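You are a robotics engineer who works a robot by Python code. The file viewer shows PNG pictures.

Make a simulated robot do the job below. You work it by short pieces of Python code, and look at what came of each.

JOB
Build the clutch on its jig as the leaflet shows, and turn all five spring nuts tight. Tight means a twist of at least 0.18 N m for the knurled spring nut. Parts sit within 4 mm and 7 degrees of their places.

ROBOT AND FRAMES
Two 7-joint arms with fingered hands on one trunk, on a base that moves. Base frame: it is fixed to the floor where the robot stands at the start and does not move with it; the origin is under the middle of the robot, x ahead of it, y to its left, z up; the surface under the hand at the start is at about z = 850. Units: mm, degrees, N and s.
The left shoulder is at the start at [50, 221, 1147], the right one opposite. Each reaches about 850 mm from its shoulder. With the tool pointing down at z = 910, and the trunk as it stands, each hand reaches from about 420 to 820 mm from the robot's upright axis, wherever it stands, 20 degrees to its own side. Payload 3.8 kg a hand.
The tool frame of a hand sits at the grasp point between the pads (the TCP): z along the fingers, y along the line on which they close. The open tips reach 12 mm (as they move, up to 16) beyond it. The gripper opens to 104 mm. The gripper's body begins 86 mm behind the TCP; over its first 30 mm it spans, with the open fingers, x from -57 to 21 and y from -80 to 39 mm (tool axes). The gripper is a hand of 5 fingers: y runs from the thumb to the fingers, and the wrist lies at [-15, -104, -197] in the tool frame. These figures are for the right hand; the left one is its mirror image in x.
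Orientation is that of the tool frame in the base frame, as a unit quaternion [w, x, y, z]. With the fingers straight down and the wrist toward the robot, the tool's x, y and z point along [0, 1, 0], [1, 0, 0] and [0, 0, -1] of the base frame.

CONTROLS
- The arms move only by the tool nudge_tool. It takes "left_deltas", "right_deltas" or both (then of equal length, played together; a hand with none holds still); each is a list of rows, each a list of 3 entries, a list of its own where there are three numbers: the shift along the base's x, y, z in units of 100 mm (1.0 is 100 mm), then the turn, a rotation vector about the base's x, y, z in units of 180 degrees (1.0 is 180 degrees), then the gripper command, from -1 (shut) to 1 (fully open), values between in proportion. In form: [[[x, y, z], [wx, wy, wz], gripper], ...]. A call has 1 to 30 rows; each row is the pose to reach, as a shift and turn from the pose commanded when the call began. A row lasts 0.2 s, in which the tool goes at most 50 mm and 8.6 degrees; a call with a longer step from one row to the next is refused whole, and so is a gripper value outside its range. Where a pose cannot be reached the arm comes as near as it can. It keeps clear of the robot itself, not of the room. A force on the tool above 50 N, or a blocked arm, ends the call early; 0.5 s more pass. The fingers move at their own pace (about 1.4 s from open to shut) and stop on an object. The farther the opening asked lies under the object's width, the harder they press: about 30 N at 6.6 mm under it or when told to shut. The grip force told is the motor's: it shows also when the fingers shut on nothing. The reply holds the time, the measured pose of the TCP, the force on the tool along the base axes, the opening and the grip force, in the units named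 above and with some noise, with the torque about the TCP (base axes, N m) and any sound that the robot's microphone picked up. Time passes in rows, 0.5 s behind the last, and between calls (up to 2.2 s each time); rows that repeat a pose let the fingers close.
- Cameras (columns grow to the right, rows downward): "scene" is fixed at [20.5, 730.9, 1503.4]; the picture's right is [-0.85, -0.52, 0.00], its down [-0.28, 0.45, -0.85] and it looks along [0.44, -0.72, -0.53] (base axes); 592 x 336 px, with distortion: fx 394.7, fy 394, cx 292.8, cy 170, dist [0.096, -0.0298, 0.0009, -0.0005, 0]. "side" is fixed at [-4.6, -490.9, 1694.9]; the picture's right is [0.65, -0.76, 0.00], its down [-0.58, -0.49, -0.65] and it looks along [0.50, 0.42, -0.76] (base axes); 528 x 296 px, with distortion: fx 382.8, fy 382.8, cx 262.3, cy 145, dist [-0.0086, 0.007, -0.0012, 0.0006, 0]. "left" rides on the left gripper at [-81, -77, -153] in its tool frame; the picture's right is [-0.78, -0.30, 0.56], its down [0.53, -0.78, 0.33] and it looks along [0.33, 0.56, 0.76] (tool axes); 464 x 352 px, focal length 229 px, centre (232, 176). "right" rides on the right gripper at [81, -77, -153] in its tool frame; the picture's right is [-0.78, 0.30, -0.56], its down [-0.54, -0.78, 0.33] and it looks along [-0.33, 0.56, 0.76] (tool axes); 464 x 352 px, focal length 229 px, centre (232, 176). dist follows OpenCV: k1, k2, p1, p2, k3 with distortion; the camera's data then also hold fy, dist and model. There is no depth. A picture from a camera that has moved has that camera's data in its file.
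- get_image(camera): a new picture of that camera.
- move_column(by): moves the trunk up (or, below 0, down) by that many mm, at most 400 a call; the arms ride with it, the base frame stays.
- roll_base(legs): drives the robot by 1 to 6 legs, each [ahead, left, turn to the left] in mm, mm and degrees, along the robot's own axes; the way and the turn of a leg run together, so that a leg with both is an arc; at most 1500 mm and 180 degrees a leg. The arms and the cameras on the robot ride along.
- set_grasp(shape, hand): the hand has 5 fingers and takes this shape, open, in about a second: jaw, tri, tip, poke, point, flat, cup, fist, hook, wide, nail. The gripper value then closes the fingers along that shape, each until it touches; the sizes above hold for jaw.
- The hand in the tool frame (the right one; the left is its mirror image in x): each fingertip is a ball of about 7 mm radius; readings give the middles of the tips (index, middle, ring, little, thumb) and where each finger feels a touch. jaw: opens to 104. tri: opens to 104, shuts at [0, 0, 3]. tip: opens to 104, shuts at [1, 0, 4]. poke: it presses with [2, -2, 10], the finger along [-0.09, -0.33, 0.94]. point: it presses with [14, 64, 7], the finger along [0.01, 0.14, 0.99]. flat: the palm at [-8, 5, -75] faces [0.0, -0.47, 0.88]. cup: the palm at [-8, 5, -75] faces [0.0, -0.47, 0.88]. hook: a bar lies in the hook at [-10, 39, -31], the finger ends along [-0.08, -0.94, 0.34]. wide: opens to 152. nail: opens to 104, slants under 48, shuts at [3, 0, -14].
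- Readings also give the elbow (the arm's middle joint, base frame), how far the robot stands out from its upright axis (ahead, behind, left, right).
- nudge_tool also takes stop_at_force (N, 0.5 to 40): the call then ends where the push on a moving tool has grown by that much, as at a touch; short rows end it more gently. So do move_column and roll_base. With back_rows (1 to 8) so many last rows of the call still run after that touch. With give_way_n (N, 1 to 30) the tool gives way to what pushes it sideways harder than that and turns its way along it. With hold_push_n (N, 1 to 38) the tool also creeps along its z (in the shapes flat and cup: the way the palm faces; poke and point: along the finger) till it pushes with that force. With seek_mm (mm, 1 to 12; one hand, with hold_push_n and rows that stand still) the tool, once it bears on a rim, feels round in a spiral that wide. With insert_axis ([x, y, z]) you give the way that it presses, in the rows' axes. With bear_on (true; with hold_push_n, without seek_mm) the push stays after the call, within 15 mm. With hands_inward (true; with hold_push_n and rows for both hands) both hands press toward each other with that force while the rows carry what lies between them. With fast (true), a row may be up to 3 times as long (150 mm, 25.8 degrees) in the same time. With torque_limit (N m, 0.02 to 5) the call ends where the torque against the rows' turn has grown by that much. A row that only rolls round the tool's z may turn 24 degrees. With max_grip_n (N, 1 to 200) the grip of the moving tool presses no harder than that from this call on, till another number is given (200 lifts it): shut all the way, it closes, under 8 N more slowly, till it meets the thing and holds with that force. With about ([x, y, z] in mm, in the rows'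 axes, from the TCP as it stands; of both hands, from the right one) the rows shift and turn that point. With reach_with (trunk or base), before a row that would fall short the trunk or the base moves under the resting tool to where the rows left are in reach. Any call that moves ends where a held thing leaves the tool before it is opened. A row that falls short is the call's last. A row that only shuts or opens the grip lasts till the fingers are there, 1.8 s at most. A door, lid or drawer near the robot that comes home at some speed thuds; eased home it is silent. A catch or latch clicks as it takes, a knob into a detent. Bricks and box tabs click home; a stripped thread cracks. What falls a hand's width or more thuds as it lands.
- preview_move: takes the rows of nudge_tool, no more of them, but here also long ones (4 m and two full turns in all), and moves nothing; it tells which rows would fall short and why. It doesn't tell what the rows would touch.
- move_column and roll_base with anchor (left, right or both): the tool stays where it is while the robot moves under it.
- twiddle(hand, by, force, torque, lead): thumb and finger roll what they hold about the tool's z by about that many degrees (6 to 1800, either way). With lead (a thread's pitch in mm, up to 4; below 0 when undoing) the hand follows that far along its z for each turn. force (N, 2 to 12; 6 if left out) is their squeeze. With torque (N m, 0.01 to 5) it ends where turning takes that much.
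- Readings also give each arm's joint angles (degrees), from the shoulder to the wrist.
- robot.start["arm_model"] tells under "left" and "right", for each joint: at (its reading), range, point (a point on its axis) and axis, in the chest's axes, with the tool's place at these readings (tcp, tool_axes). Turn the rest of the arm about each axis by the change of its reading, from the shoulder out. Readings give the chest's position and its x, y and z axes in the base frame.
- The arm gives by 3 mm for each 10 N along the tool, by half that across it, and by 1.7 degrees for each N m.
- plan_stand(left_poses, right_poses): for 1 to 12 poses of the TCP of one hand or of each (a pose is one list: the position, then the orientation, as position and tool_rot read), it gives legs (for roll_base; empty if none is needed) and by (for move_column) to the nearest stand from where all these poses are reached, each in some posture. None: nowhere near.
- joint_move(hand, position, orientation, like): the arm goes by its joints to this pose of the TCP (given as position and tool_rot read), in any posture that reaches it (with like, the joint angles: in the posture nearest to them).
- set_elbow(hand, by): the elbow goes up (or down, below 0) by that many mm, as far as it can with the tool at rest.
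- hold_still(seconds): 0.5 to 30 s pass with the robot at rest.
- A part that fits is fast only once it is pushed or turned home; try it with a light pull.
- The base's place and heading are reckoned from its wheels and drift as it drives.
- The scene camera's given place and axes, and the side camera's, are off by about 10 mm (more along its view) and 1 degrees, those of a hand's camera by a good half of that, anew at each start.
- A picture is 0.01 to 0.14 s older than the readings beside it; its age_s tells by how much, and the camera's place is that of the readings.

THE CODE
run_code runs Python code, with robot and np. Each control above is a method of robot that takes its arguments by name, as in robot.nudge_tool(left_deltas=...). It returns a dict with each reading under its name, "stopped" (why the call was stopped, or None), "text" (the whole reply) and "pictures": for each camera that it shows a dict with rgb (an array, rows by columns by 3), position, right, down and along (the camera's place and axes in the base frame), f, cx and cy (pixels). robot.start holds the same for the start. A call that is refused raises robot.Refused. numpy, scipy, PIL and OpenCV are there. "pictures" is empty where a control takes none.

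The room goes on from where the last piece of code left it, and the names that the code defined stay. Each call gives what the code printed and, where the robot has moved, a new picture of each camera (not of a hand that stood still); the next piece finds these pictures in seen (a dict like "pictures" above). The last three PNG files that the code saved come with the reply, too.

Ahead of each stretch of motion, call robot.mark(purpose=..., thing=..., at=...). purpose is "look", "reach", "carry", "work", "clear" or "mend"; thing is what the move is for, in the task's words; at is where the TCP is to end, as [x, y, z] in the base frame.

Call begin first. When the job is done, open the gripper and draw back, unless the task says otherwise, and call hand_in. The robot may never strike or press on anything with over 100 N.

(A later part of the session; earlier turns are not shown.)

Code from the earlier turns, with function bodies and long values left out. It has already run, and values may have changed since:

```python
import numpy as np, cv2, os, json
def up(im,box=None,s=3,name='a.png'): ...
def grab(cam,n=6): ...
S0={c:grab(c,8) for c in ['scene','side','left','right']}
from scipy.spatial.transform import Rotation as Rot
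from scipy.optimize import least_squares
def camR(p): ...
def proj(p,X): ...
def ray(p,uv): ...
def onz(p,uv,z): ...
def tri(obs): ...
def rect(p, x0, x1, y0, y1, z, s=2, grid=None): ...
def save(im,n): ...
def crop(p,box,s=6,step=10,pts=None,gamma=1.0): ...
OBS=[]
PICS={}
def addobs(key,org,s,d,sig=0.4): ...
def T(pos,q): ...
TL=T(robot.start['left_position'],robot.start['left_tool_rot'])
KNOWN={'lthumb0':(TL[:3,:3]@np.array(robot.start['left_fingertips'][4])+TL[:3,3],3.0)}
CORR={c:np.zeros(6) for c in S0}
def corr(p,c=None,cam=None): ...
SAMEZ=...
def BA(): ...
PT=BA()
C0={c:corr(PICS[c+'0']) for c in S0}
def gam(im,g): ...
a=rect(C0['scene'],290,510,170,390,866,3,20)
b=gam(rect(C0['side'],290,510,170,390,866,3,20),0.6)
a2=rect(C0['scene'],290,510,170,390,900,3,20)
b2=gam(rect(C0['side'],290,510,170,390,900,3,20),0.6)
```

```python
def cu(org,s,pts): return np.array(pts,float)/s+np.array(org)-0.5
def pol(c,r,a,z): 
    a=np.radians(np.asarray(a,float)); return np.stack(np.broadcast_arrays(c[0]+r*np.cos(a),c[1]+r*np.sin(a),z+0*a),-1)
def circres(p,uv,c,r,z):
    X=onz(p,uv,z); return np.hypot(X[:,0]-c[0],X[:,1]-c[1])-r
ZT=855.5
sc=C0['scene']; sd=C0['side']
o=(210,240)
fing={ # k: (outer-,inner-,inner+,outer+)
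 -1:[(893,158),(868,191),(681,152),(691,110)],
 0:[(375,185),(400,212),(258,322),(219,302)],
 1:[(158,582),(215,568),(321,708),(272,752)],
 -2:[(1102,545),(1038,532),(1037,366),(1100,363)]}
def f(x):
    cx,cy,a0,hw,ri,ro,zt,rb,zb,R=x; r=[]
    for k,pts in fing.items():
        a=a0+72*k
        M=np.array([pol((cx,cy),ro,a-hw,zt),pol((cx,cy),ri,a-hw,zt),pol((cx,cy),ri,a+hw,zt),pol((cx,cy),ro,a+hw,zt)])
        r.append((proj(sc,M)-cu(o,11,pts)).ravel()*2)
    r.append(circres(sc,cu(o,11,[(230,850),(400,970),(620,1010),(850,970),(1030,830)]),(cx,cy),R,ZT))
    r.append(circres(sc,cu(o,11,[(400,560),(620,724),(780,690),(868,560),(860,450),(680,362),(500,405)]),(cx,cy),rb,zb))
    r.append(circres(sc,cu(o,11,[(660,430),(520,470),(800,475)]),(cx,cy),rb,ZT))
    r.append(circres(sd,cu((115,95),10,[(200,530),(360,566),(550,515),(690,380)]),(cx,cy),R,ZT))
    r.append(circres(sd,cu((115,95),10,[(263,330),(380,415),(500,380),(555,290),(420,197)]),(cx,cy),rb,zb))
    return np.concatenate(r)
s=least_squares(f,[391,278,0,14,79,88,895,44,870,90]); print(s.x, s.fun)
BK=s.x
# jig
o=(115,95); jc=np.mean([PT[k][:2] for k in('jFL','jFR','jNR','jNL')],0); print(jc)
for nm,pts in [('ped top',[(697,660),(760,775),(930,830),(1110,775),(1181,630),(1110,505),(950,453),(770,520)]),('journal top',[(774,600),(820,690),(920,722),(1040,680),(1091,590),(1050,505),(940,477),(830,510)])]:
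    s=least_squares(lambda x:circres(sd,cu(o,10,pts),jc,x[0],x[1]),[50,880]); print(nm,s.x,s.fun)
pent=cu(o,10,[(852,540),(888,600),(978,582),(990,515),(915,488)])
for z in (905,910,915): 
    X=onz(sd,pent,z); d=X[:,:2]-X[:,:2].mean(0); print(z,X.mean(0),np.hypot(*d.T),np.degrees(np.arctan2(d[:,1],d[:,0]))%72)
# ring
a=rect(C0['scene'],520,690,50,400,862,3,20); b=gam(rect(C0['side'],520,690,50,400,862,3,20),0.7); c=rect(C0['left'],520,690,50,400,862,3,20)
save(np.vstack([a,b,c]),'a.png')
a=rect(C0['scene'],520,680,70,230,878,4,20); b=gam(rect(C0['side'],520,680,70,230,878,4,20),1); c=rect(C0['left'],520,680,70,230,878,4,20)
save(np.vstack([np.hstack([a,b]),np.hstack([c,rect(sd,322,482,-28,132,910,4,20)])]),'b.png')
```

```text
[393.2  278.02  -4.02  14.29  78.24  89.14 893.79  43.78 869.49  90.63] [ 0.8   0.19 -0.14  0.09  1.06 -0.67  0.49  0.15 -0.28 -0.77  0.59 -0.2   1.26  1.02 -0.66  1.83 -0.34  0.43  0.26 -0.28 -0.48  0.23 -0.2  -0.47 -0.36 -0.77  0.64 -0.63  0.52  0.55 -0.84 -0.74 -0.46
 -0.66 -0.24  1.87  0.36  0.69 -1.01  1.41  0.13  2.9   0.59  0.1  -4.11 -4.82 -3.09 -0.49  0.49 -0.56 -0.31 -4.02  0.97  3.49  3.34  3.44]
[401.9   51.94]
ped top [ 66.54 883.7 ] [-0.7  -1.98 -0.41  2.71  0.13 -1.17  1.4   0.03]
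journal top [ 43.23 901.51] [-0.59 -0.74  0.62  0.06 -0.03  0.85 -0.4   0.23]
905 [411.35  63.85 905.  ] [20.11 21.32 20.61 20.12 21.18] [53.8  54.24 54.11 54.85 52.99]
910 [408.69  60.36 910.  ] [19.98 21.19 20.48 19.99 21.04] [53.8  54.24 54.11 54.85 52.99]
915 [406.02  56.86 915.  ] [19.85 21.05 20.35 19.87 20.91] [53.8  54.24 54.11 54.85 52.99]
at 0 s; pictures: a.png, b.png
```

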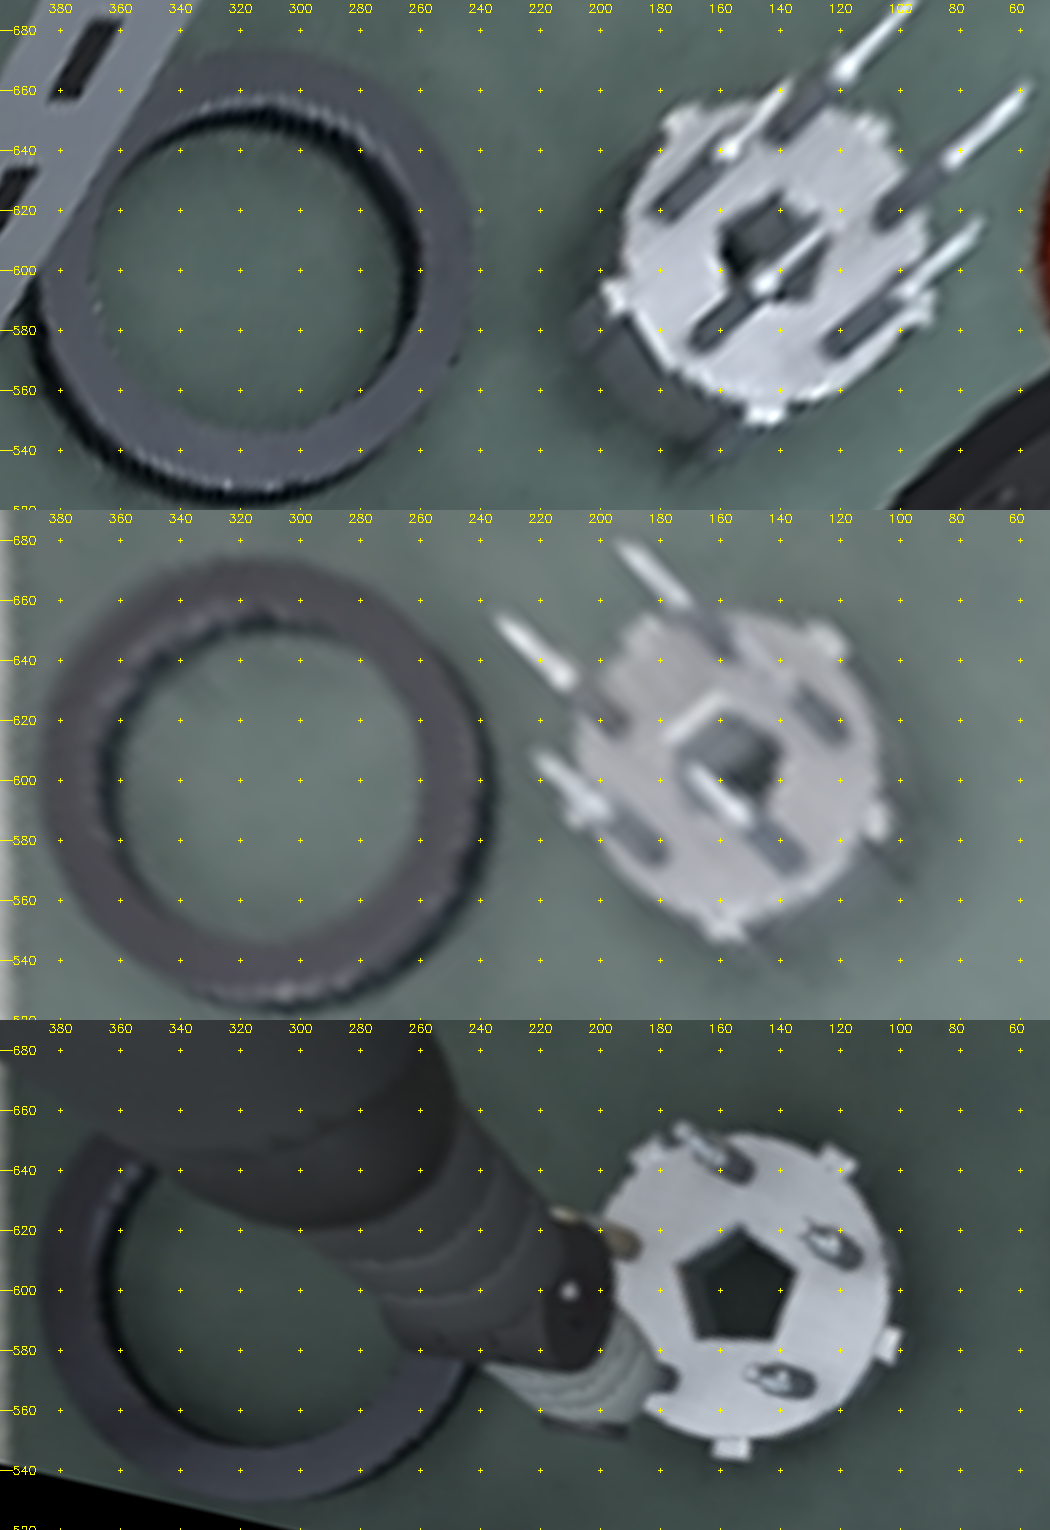

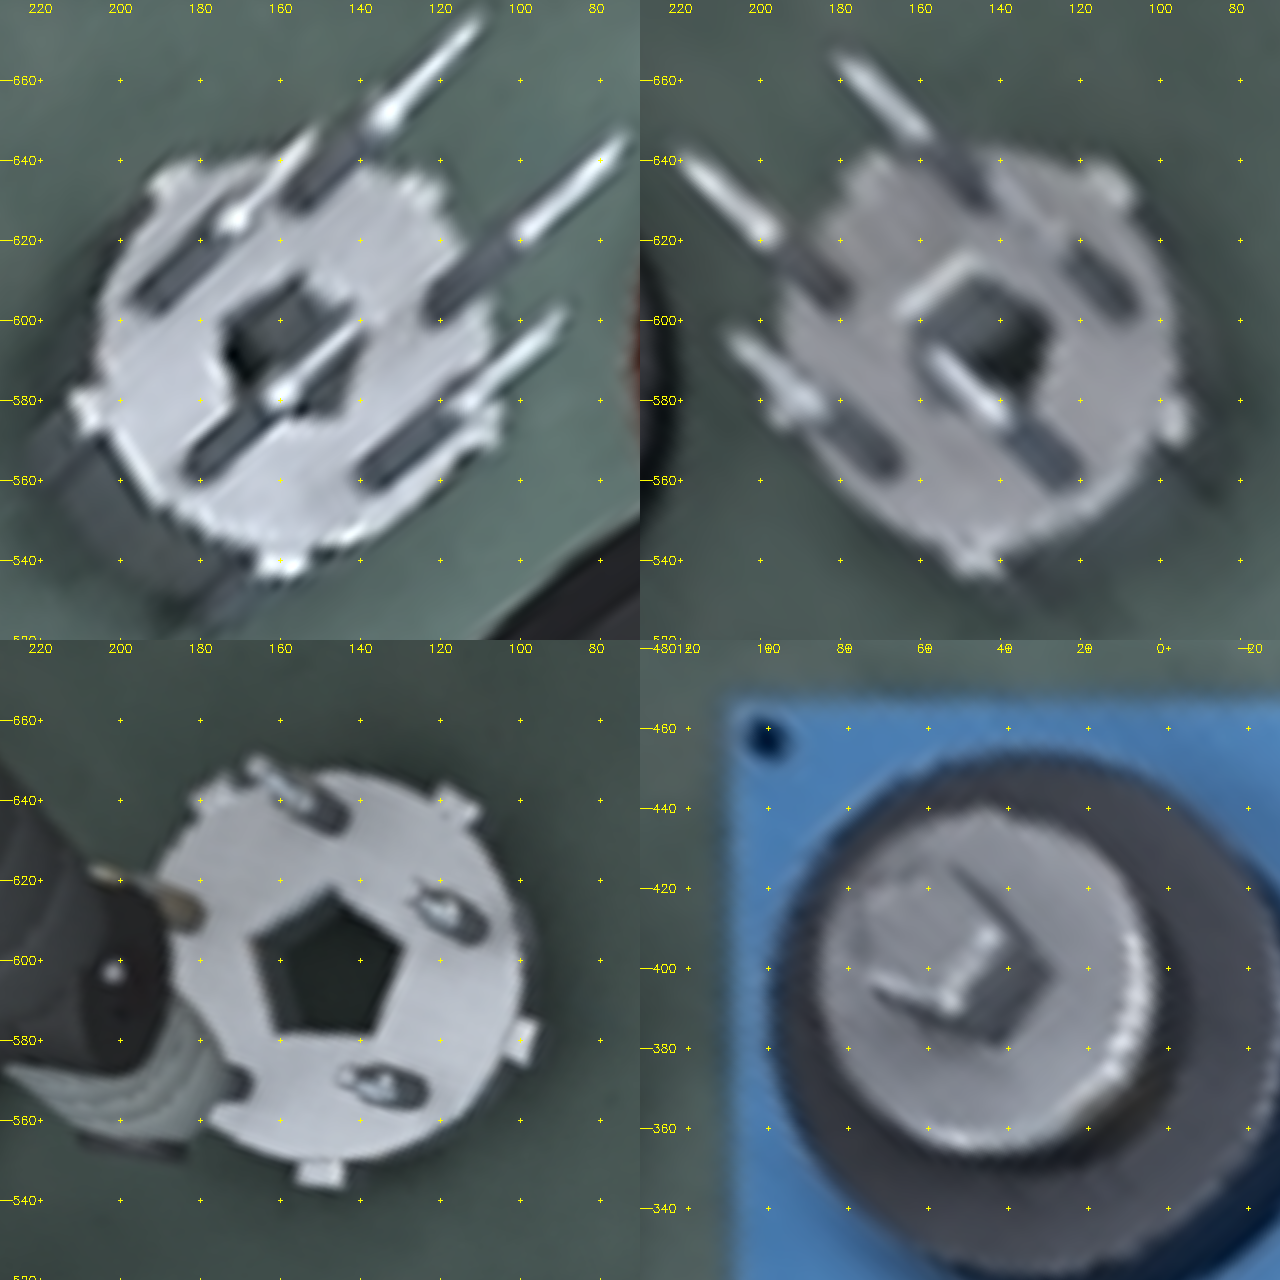

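```python
def leaf(p,u0,u1,v0,v1,s=3):
    O=PT['lBL']; e1=PT['lBR']-O; e1/=np.linalg.norm(e1); e2=PT['lTR']-PT['lBR']; e2-=e1*(e1@e2); e2/=np.linalg.norm(e2)
    U,V=np.meshgrid(np.arange(u0,u1,1/s),np.arange(v1,v0,-1/s))
    uv=proj(p,O+U[...,None]*e1+V[...,None]*e2).astype(np.float32)
    return cv2.remap(p['rgb'],uv[...,0],uv[...,1],cv2.INTER_LANCZOS4)
save(leaf(C0['left'],0,420,0,300,3.3),'a.png')
save(np.vstack([np.hstack([leaf(C0['left'],290,400,0,100,6),leaf(C0['right'],290,400,0,100,6)]),np.hstack([leaf(C0['side'],290,400,0,100,6),leaf(C0['scene'],290,400,0,100,6)])]),'b.png')
save(leaf(C0['scene'],0,420,0,300,3.3),'c.png')
```

```text
at 0 s; pictures: a.png, b.png, c.png
```

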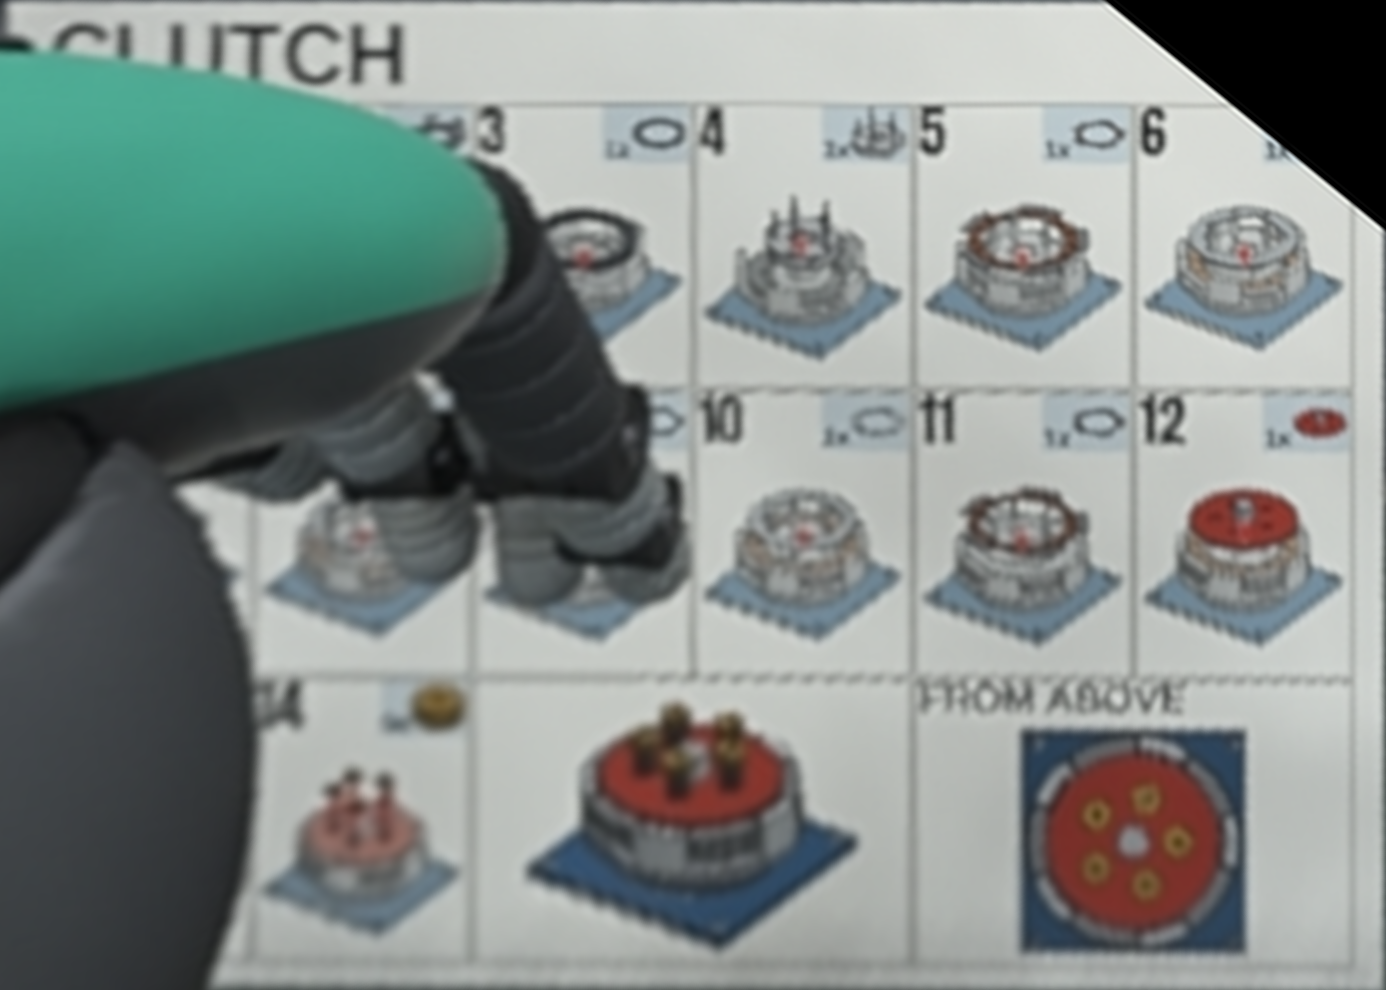

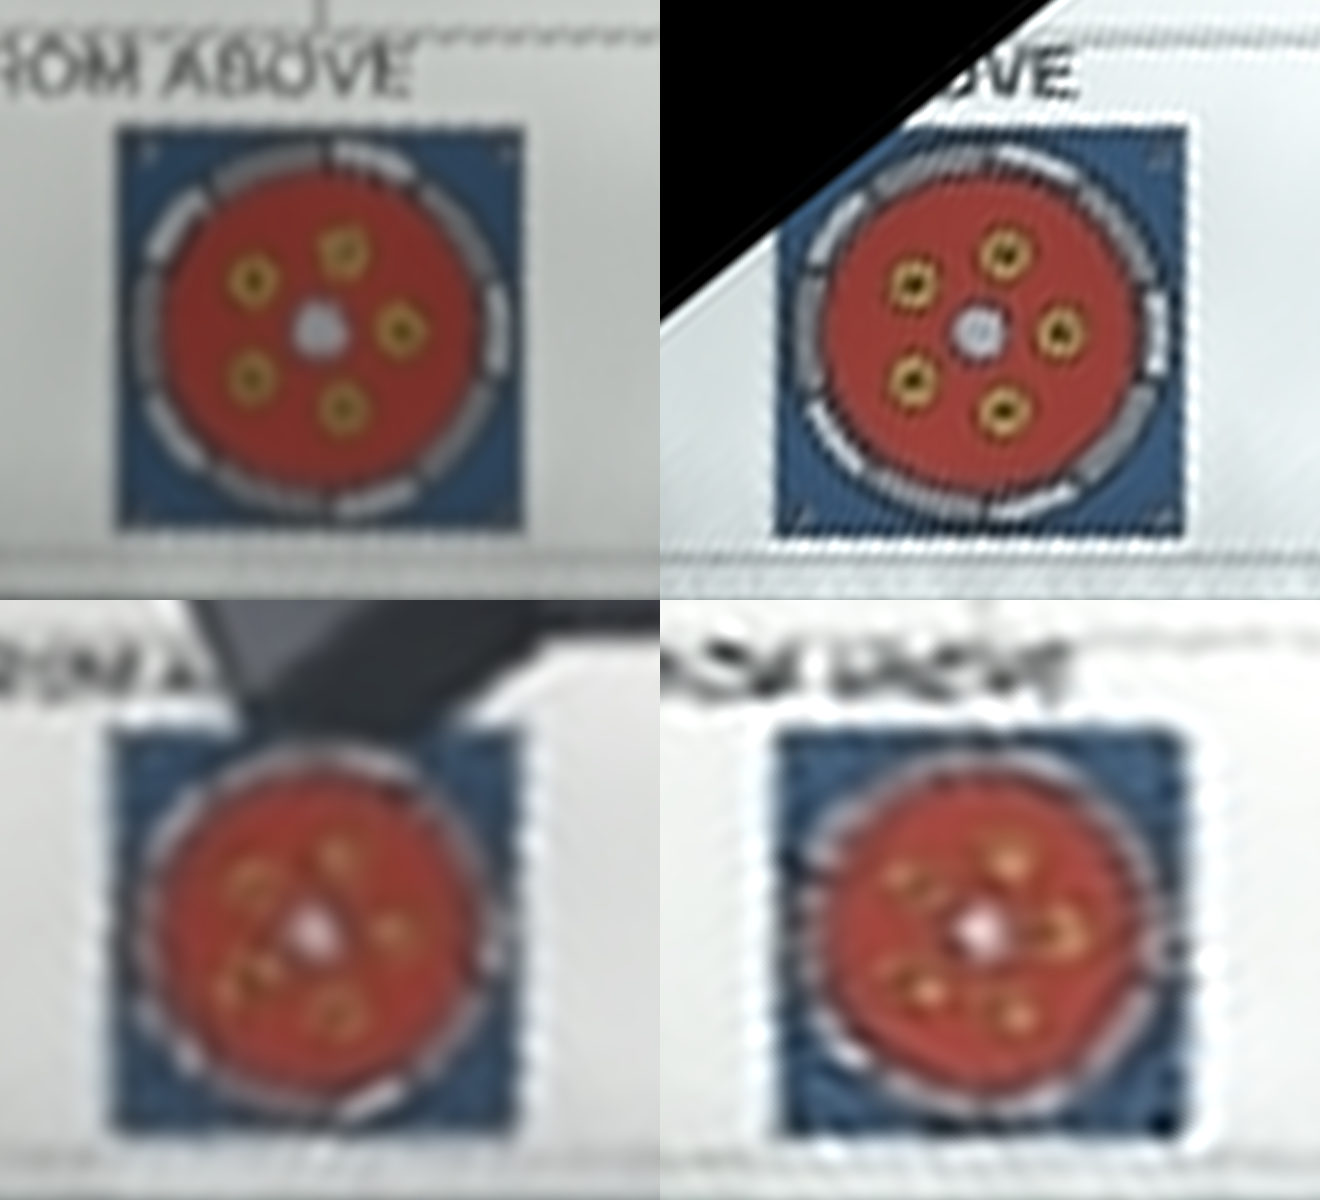

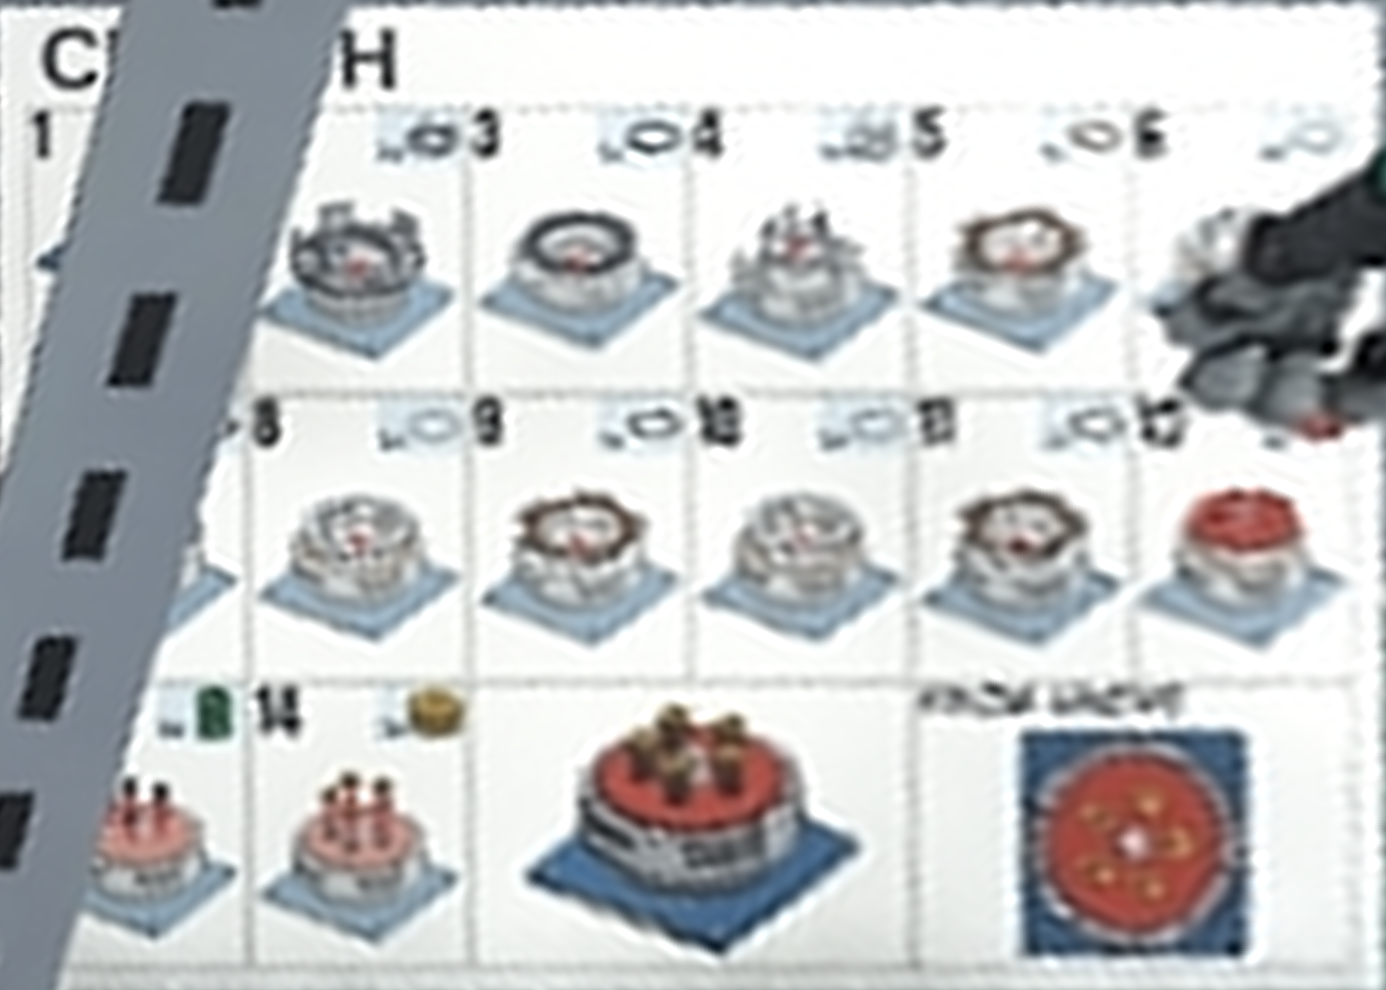

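```python
def recty(p,y,x0,x1,z0,z1,s=4,grid=20):
    X,Z=np.meshgrid(np.arange(x0,x1,1/s),np.arange(z1,z0,-1/s))
    uv=proj(p,np.stack([X,np.full_like(X,y),Z],-1)).astype(np.float32)
    im=cv2.remap(p['rgb'],uv[...,0],uv[...,1],cv2.INTER_CUBIC)
    if grid:
        for x in np.arange(np.ceil(x0/grid)*grid,x1,grid):
            c=int((x-x0)*s); cv2.putText(im,str(int(x)),(c-12,12),0,0.4,(255,255,0),1)
            for z in np.arange(np.ceil(z0/grid)*grid,z1,grid):
                r=int((z1-z)*s); cv2.drawMarker(im,(c,r),(255,255,0),cv2.MARKER_CROSS,5,1)
        for z in np.arange(np.ceil(z0/grid)*grid,z1,grid): cv2.putText(im,str(int(z)),(2,int((z1-z)*s)+4),0,0.4,(255,255,0),1)
    return im
save(np.vstack([np.hstack([recty(C0['scene'],-175,510,730,850,1060,3),recty(C0['right'],-175,510,730,850,1060,3)]),np.hstack([recty(C0['side'],-175,510,730,850,1060,3),recty(C0['right'],-345,510,730,850,1060,3)])]),'a.png')
save(rect(C0['right'],520,720,-380,-140,900,5,20),'b.png')
AM=robot.start['arm_model']
def fk(h,q,full=False):
    m=AM[h]; M=np.eye(4); pts=[];axs=[]
    for i in range(7):
        p=np.array(m['point'][i]); a=np.array(m['axis'][i]); a=a/np.linalg.norm(a)
        pts.append(M[:3,:3]@p+M[:3,3]); axs.append(M[:3,:3]@a)
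        R=Rot.from_rotvec(a*np.radians(q[i]-m['at'][i])).as_matrix(); G=np.eye(4); G[:3,:3]=R; G[:3,3]=p-R@p; M=M@G
    E=np.eye(4); E[:3,:3]=np.array(m['tool_axes']).T; E[:3,3]=m['tcp']; E=M@E
    return (E,np.array(pts),np.array(axs)) if full else E
def chestT(r):
    M=np.eye(4); M[:3,:3]=np.array(r['chest axes']).T; M[:3,3]=r['chest position']; return M
CH=chestT(robot.start)
for h in('left','right'):
    E,pts,ax=fk(h,AM[h]['at'],True); print(CH@E); print(pts@CH[:3,:3].T+CH[:3,3]); print((pts-E[:3,3])@E[:3,:3], ax@E[:3,:3])
```

```text
[[  -0.      1.     -0.    606.91]
 [   1.      0.     -0.     78.1 ]
 [  -0.     -0.     -1.   1107.75]
 [   0.      0.      0.      1.  ]]
[[  50.13  151.7  1146.71]
 [  50.13  220.7  1146.72]
 [ 131.49  234.2  1117.25]
 [ 332.22  250.4  1071.36]
 [ 404.78  204.   1138.19]
 [ 502.62   93.08 1305.15]
 [ 535.64   93.08 1261.15]]
[[  74.   -556.74  -38.46]
 [ 143.   -556.68  -38.47]
 [ 156.45 -475.29   -9.08]
 [ 172.51 -274.51   36.62]
 [ 126.04 -202.05  -30.27]
 [  15.04 -104.46 -197.29]
 [  15.02  -71.39 -153.33]] [[-1.   -0.    0.  ]
 [-0.    0.34 -0.94]
 [-0.15 -0.93 -0.34]
 [-0.85 -0.05  0.53]
 [ 0.5  -0.44  0.75]
 [-0.85 -0.42  0.32]
 [-0.   -0.6  -0.8 ]]
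[[  -0.      1.     -0.    479.74]
 [   1.      0.      0.   -334.31]
 [   0.     -0.     -1.   1143.92]
 [   0.      0.      0.      1.  ]]
[[  50.13 -152.5  1146.68]
 [  50.13 -221.5  1146.67]
 [  52.68 -302.7  1179.43]
 [  86.03 -487.31 1265.98]
 [ 185.86 -459.32 1299.53]
 [ 375.44 -349.32 1341.21]
 [ 408.47 -349.32 1297.31]]
[[ 181.97 -429.55   -2.47]
 [ 112.97 -429.58   -2.47]
 [  31.77 -427.08  -35.25]
 [-152.84 -393.86 -121.85]
 [-124.87 -294.03 -155.46]
 [ -14.95 -104.43 -197.23]
 [ -14.96  -71.37 -153.35]] [[-1.   -0.   -0.  ]
 [ 0.   -1.   -0.08]
 [-0.93  0.03 -0.37]
 [ 0.33 -0.38 -0.86]
 [ 0.49  0.85 -0.19]
 [-0.85  0.42 -0.32]
 [ 0.    0.6   0.8 ]]
at 0 s; pictures: a.png, b.png
```

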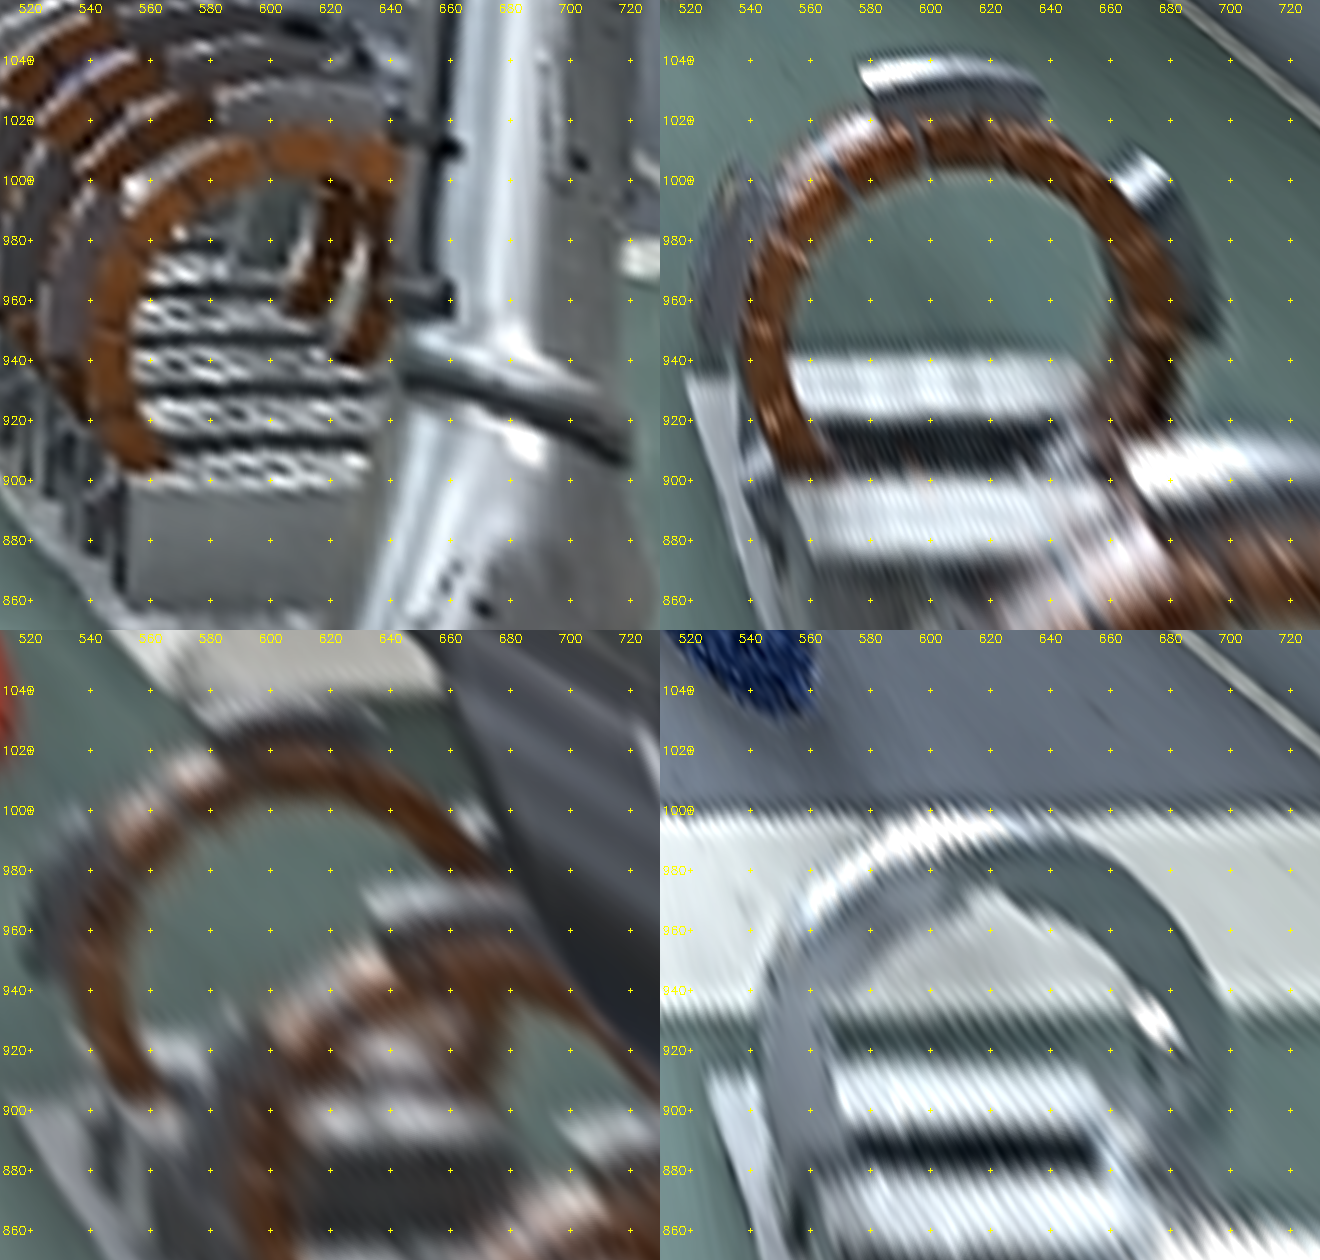

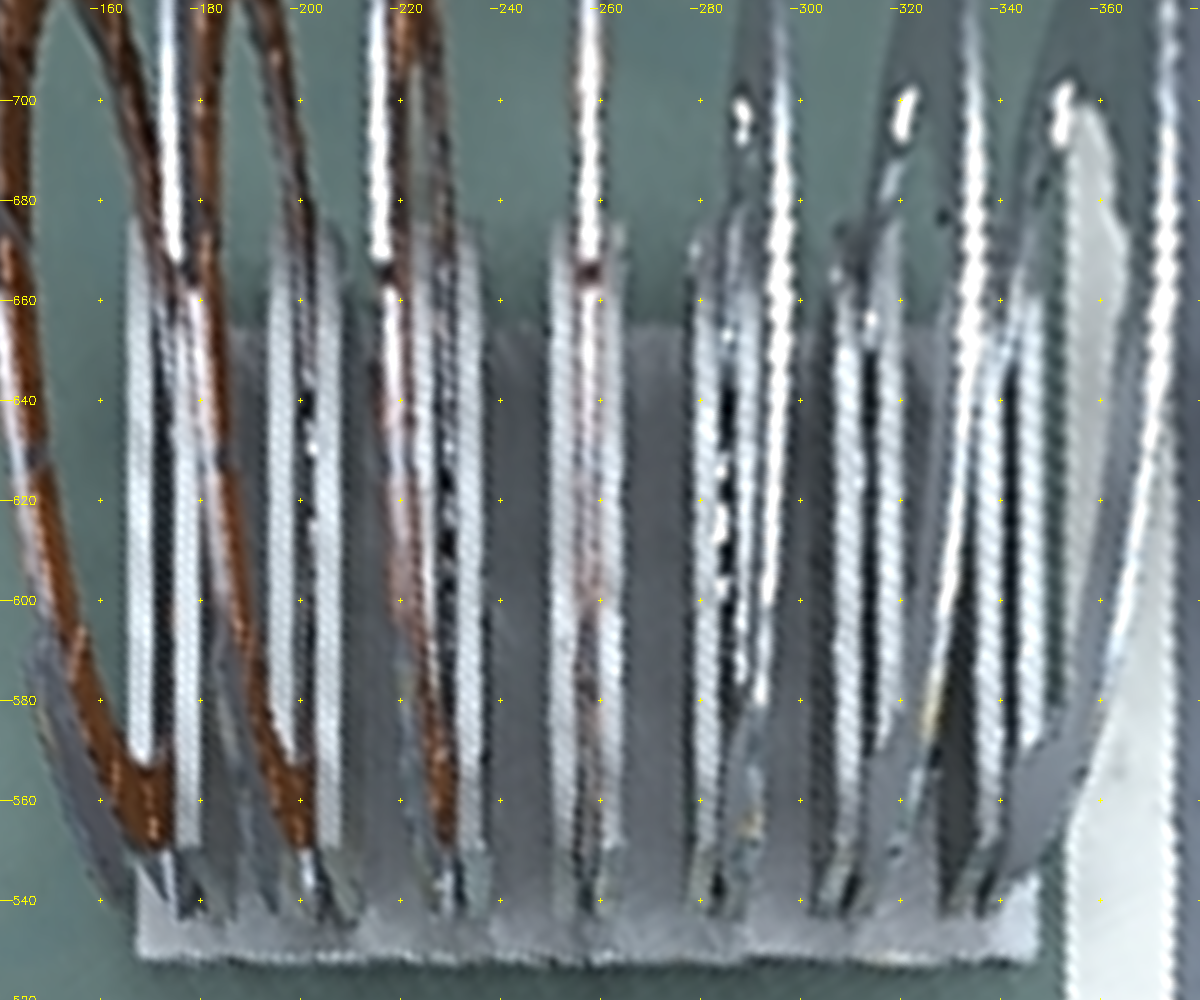

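```python
def frame(y,z):
    y=np.array(y,float); z=np.array(z,float); z/=np.linalg.norm(z); y-=z*(y@z); y/=np.linalg.norm(y); return np.c_[np.cross(y,z),y,z]
def down(yaw): return frame([np.cos(np.radians(yaw)),np.sin(np.radians(yaw)),0],[0,0,-1])
def quat(R): q=Rot.from_matrix(R).as_quat(); return [float(q[3]),float(q[0]),float(q[1]),float(q[2])]
def ik(h,p,R,q0,CH=CH,w=0.02):
    rg=np.array(AM[h]['range']); Ci=np.linalg.inv(CH); pc=Ci[:3,:3]@p+Ci[:3,3]; Rc=Ci[:3,:3]@R
    q=np.clip(np.array(q0,float),rg[:,0]+1,rg[:,1]-1)
    for it in range(80):
        E,pts,ax=fk(h,q,True); e=np.r_[pc-E[:3,3],200*Rot.from_matrix(Rc@E[:3,:3].T).as_rotvec()]
        if np.linalg.norm(e)<0.2: break
        J=np.vstack([np.cross(ax,E[:3,3]-pts).T,200*ax.T])
        for k in range(3):
            dq=np.degrees(J.T@np.linalg.solve(J@J.T+100*np.eye(6),e))
            bad=((q<=rg[:,0]+1.01)&(dq<0))|((q>=rg[:,1]-1.01)&(dq>0))
            if not bad.any(): break
            J[:,bad]=0
        dq*=min(1,15/max(1e-9,np.abs(dq).max())); q=np.clip(q+dq,rg[:,0]+1,rg[:,1]-1)
    E,pts,ax=fk(h,q,True)
    return q,np.linalg.norm(e),pts@CH[:3,:3].T+CH[:3,3]
def best(h,p,R,CH,n=10,seed=0):
    rg=np.array(AM[h]['range']); rs=np.random.RandomState(seed); out=None
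    for i in range(n):
        q0=np.array([50,30,0,80,0,-50,0])+rs.randn(7)*[25,25,35,20,60,30,60]
        q,e,pts=ik(h,np.array(p,float),R,q0,CH)
        mg=np.minimum(q-rg[:,0],rg[:,1]-q).min()
        sc_=(mg if e<1 else -e)
        if out is None or sc_>out[0]: out=(sc_,q,pts)
    return out
c18,s18=np.cos(np.radians(18)),np.sin(np.radians(18))
poses=[('left','basket',(393,278,872),down(-4)),('left','jig',(402,52,900),down(-18)),('left','ring',(537,313,863),down(0)),('left','hub',(598,150,865),down(0)),
('left','f1top',(611,-173,1019),frame([0,0,-1],[0,-1,0])),('left','f4top',(611,-257,1075),frame([0,0,-1],[0,-1,0])),
('left','f1near',(542,-173,969),frame([c18,0,-s18],[0,-1,0])),('left','f4near',(542,-257,1020),frame([c18,0,-s18],[0,-1,0])),
('left','place162',(333,74,925),down(-18)),('left','place234',(359,-7,925),down(54)),
('right','s7top',(611,-341,1000),frame([0,0,-1],[0,1,0])),('right','s7near',(551,-341,955),frame([c18,0,-s18],[0,1,0])),('right','place234',(365,1,925),down(54)),('right','place162',(342,71,925),down(-18)),
('right','red',(616,-28,872),down(0)),('right','nut1',(351,-140,865),down(0)),('right','stud',(424,83,950),down(0))]
import time
t=time.time()
for dx in (-100,-160):
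    C=CH.copy(); C[0,3]+=dx
    for h,n,p,R in poses:
        m,q,pts=best(h,p,R,C,6); print(dx,h,n,round(m),np.round(q),np.round(pts[3]),np.round(pts[5]))
print(time.time()-t)
L=[list(map(float,p))+quat(R) for h,n,p,R in poses if h=='left']; Rr=[list(map(float,p))+quat(R) for h,n,p,R in poses if h=='right']
print(robot.plan_stand(left_poses=L,right_poses=Rr))
```

```text
-100 left basket 23 [ 22.  60. -17. 121.  44. -72.  33.] [  15.  470. 1005.] [ 290.  300. 1069.]
-100 left jig 26 [ 49.  29. -45. 116.  31. -89.  37.] [139. 346. 960.] [ 307.   99. 1097.]
-100 left ring 46 [ 50.  43. -31.  84.  42. -69.  19.] [119. 407. 996.] [ 433.  328. 1060.]
-100 left hub 42 [ 64.  19. -42.  66.  28. -71.  28.] [ 196.  295. 1005.] [ 494.  165. 1062.]
-100 left f1top -42 [ 86. -18.   3.  18.  42. -77. 106.] [ 228.  130. 1117.] [ 542.   32. 1124.]
-100 left f4top -69 [ 110.  -18. -144.   18. -159.  -59.  106.] [ 222.  115. 1182.] [ 521.  -23. 1186.]
-100 left f1near 14 [ 45.  -9. -24.  67.  57. -38.  56.] [144. 163. 934.] [438.  24. 987.]
-100 left f4near 5 [  88.    1.  -95.   57. -159.    3.  -12.] [ 238.  196. 1094.] [ 438.  -60. 1038.]
-100 left place162 12 [ 46.  38. -43. 132.  35. -95.  43.] [115. 384. 967.] [ 238.  121. 1122.]
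-100 left place234 3 [ 101.   10.  -96.   98.   68. -112.  138.] [ 243.  242. 1157.] [ 285.  -83. 1122.]
-100 right s7top -73 [  91.   23.   59.    9.   -6. -104.   72.] [ 210. -357. 1131.] [ 505. -502. 1108.]
-100 right s7near 28 [ 60.  33.  -3.  30. 102. -81.  13.] [ 162. -380. 1019.] [ 447. -538.  973.]
-100 right place234 30 [ 54.  28. -46. 114.  54. -83.   7.] [ 157. -341.  976.] [ 316.  -92. 1122.]
-100 right place162 3 [  82.    9.  -81.  105.   39. -112.  102.] [ 233. -236. 1069.] [ 238.   89. 1122.]
-100 right red 22 [ 72.  -1. -43.  46.  19. -68.  33.] [ 221. -196. 1038.] [ 512.  -43. 1069.]
-100 right nut1 14 [ 21.  28. -26. 130.  12. -96.  37.] [  36. -346.  895.] [ 247. -155. 1062.]
-100 right stud 16 [ 75.   7. -66.  93.  30. -99.  67.] [ 224. -229. 1041.] [ 320.   68. 1147.]
-160 left basket 36 [ 36.  52. -26. 108.  43. -73.  27.] [  3. 442. 991.] [ 290.  300. 1069.]
-160 left jig 31 [ 55.  25. -46. 102.  33. -84.  31.] [103. 326. 975.] [ 307.   99. 1097.]
-160 left ring 50 [ 62.  33. -36.  63.  41. -65.  12.] [ 109.  367. 1016.] [ 433.  328. 1060.]
-160 left hub 29 [ 77.   6. -42.  33.  30. -58.  18.] [ 171.  234. 1064.] [ 493.  165. 1062.]
-160 left f1top -88 [ 94. -17.   5.   3.  43. -69. 102.] [ 171.  136. 1158.] [ 483.   37. 1125.]
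-160 left f4top -112 [ 97. -21.   6.   5.  39. -65. 112.] [ 163.  117. 1173.] [ 470.   -3. 1170.]
-160 left f1near 10 [ 61. -13. -19.  40.  73. -35.  36.] [132. 145. 998.] [438.  24. 987.]
-160 left f4near -2 [  87.  -21.  -94.   11.   -6.   21. -165.] [ 147.   89. 1096.] [ 436.  -60. 1039.]
-160 left place162 24 [ 51.  34. -43. 120.  36. -91.  37.] [ 78. 367. 975.] [ 238.  121. 1122.]
-160 left place234 2 [  94.    8.  -90.   85.   57. -113.  125.] [ 183.  230. 1128.] [ 285.  -83. 1122.]
-160 right s7top -113 [ 108.   18.  145.   24. -105.  -91.   63.] [ 162. -329. 1169.] [ 449. -486. 1128.]
-160 right s7near -32 [ 83.  17.  98.  22. -10. -88.  -1.] [ 150. -335. 1071.] [ 411. -517.  986.]
-160 right place234 35 [ 59.  24. -46. 100.  56. -80.  -0.] [ 118. -321.  991.] [ 316.  -92. 1122.]
-160 right place162 7 [  77.    6.  -74.   94.   31. -108.   89.] [ 167. -224. 1050.] [ 238.   89. 1122.]
-160 right red -24 [ 82.  -7. -49.  24.  26. -54.  30.] [ 171. -165. 1083.] [ 479.  -49. 1063.]
-160 right nut1 26 [ 38.  36. -37. 118.  23. -89.  45.] [  35. -378.  945.] [ 247. -155. 1062.]
-160 right stud 22 [ 75.   2. -61.  79.  27. -93.  58.] [ 165. -204. 1045.] [ 320.   68. 1147.]
6.654967784881592
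{'stopped': None, 'text': 'legs: None\nby: None', 'legs': None, 'by': None, 'pictures': {}}
at 0 s; pictures: scene, side
```

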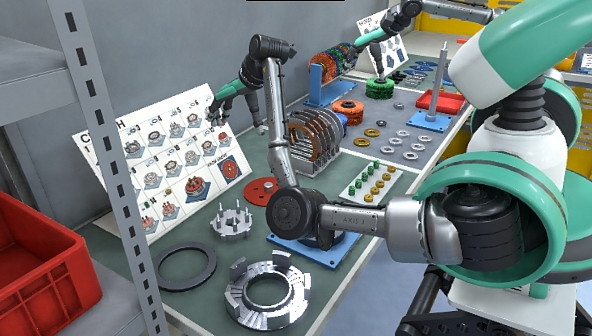

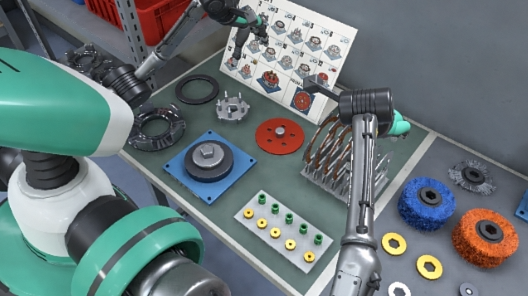

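```python
poses2=[('left','basket',(393,278,872),down(-4)),('left','jig',(402,52,900),down(-18)),
('left','f1top',(611,-173,1019),frame([0,0,-1],[0,-1,0])),('left','f4top',(611,-257,1019),frame([0,0,-1],[0,-1,0])),('left','f4up',(611,-257,1065),frame([0,0,-1],[0,-1,0])),
('left','place162',(333,74,925),down(-18)),('left','place90',(402,125,925),down(-90)),
('right','s7top',(611,-341,1000),frame([0,0,-1],[0,1,0])),('right','s5top',(611,-285,1045),frame([0,0,-1],[0,1,0])),('right','place234',(365,1,925),down(54)),
('right','nut1',(351,-140,865),down(0)),('right','nut1b',(351,-140,865),down(45)),('right','stud',(424,83,950),down(30)),('right','stud2',(366,40,950),down(30))]
for dx,dy in ((0,0),(-30,0),(0,-50)):
    C=CH.copy(); C[0,3]+=dx; C[1,3]+=dy
    for h,n,p,R in poses2:
        m,q,pts=best(h,p,R,C,8); print(dx,dy,h,n,round(m),np.round(q),np.round(pts[3]),np.round(pts[5]))
```

```text
0 0 left basket 3 [ -4.  25.  14. 141.  29. -92.   8.] [ 21. 351. 885.] [ 290.  300. 1069.]
0 0 left jig 8 [ 40.  35. -46. 136.  26. -97.  45.] [200. 369. 942.] [ 307.   99. 1097.]
0 0 left f1top 19 [ 72.  -4. -36.  53.  76. -78. 126.] [ 321.  184. 1039.] [ 596.   24. 1123.]
0 0 left f4top 5 [ 82. -18. -38.  30.  77. -70. 120.] [ 318.  114. 1092.] [ 596.  -60. 1123.]
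0 0 left f4up 6 [ 87. -17. -40.  30.  80. -72. 124.] [ 322.  115. 1115.] [ 596.  -60. 1169.]
0 0 left place162 -29 [  59.   44.  -59.  143.   44. -100.   61.] [ 235.  407. 1015.] [ 275.  101. 1131.]
0 0 left place90 20 [ 38.  40. -22. 119.  84. -95. -39.] [187. 402. 961.] [ 417.  229. 1122.]
0 0 right s7top -9 [ 104.   24.  143.   20. -101. -109.   58.] [ 310. -358. 1148.] [ 585. -535. 1108.]
0 0 right s5top 7 [ 80.  39. -35.  39. -79. 108. -87.] [ 284. -391. 1095.] [ 596. -482. 1149.]
0 0 right place234 10 [ 34.  20. -36. 134.  39. -99.   8.] [ 193. -307.  905.] [ 316.  -92. 1122.]
0 0 right nut1 -25 [  27.   46.  -41.  143.   21. -100.   58.] [ 140. -418.  948.] [ 278. -142. 1063.]
0 0 right nut1b -2 [  8.  57. -16. 143.  53. -70.   8.] [  78. -463.  982.] [ 291. -225. 1062.]
0 0 right stud 18 [ 63.  14. -60. 117.  34. -97.  46.] [ 295. -268.  991.] [ 341.   18. 1147.]
0 0 right stud2 11 [  58.   22.  -59.  133.   35. -102.   50.] [ 274. -307.  978.] [ 283.  -25. 1147.]
-30 0 left basket 9 [  2.  25.  10. 135.  28. -92.   8.] [ 23. 351. 884.] [ 290.  300. 1069.]
-30 0 left jig 14 [ 34.  25. -38. 130.  21. -98.  34.] [161. 329. 913.] [ 307.   99. 1097.]
-30 0 left f1top 14 [ 79.  -9. -33.  35.  76. -77. 117.] [ 299.  158. 1078.] [ 596.   24. 1123.]
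-30 0 left f4top -13 [ 91. -22. -49.  11.  94. -65. 111.] [ 283.   91. 1135.] [ 578.  -55. 1122.]
-30 0 left f4up -13 [ 96. -22. -49.  11.  95. -67. 114.] [ 283.   91. 1156.] [ 578.  -55. 1166.]
-30 0 left place162 -10 [ 48.  43. -49. 143.  37. -99.  54.] [182. 404. 984.] [ 251.  115. 1125.]
-30 0 left place90 19 [ 42.  38. -24. 112.  83. -96. -42.] [176. 391. 965.] [ 417.  229. 1122.]
-30 0 right s7top -27 [  94.   27.   76.    3.  -25. -108.   69.] [ 266. -381. 1135.] [ 563. -522. 1109.]
-30 0 right s5top -9 [  99.   26. -146.    3. -163. -107.   75.] [ 291. -333. 1129.] [ 585. -481. 1146.]
-30 0 right place234 15 [ 36.  18. -34. 129.  40. -98.   4.] [ 172. -296.  907.] [ 316.  -92. 1122.]
-30 0 right nut1 -3 [ 22.  45. -35. 143.  18. -96.  55.] [  95. -416.  940.] [ 251. -153. 1062.]
-30 0 right nut1b 6 [  6.  21.  -5. 138.  39. -95. -16.] [  38. -322.  871.] [ 288. -224. 1062.]
-30 0 right stud 20 [ 62.  13. -57. 111.  34. -95.  41.] [ 265. -261.  990.] [ 341.   18. 1147.]
-30 0 right stud2 14 [  56.   20.  -55.  128.   34. -101.   45.] [ 242. -301.  972.] [ 283.  -25. 1147.]
0 -50 left basket 7 [-24.  55.  27. 137.  49. -70.  23.] [ -10.  419. 1002.] [ 290.  300. 1069.]
0 -50 left jig 4 [ 23.  31. -27. 140.  24. -98.  29.] [143. 311. 906.] [ 307.   99. 1097.]
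0 -50 left f1top 25 [ 68.   2. -33.  61.  76. -82. 126.] [ 316.  165. 1022.] [ 596.   24. 1123.]
0 -50 left f4top 14 [ 75.  -9. -38.  47.  76. -75. 125.] [ 322.  109. 1054.] [ 596.  -60. 1123.]
0 -50 left f4up 15 [ 80.  -8. -40.  47.  79. -76. 129.] [ 330.  112. 1079.] [ 596.  -60. 1169.]
0 -50 left place162 -42 [ 62.  60. -57. 143.  56. -87.  55.] [ 194.  411. 1061.] [ 297.  107. 1134.]
0 -50 left place90 17 [ 33.  44. -14. 118.  88. -98. -45.] [165. 370. 964.] [ 417.  229. 1122.]
0 -50 right s7top 10 [ 77.  38. -37.  35. -79. 105. -92.] [ 283. -439. 1083.] [ 596. -538. 1104.]
0 -50 right s5top 12 [ 74.  38. -33.  51. -77. 103. -78.] [ 278. -441. 1073.] [ 596. -482. 1149.]
0 -50 right place234 15 [ 51.  24. -54. 129.  44. -89.  23.] [ 251. -369.  956.] [ 316.  -92. 1122.]
0 -50 right nut1 -9 [  31.   38.  -51.  143.   12. -105.   63.] [ 163. -434.  930.] [ 257. -148. 1062.]
0 -50 right nut1b 1 [  6.  24. -17. 143.  33. -92.  -5.] [  68. -383.  876.] [ 288. -224. 1062.]
0 -50 right stud 21 [ 70.   8. -67. 109.  36. -94.  52.] [ 314. -284. 1018.] [ 341.   18. 1147.]
0 -50 right stud2 16 [ 68.  16. -68. 125.  37. -99.  59.] [ 306. -325. 1012.] [ 283.  -25. 1147.]
at 0 s; pictures: none, as the robot has not moved
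```

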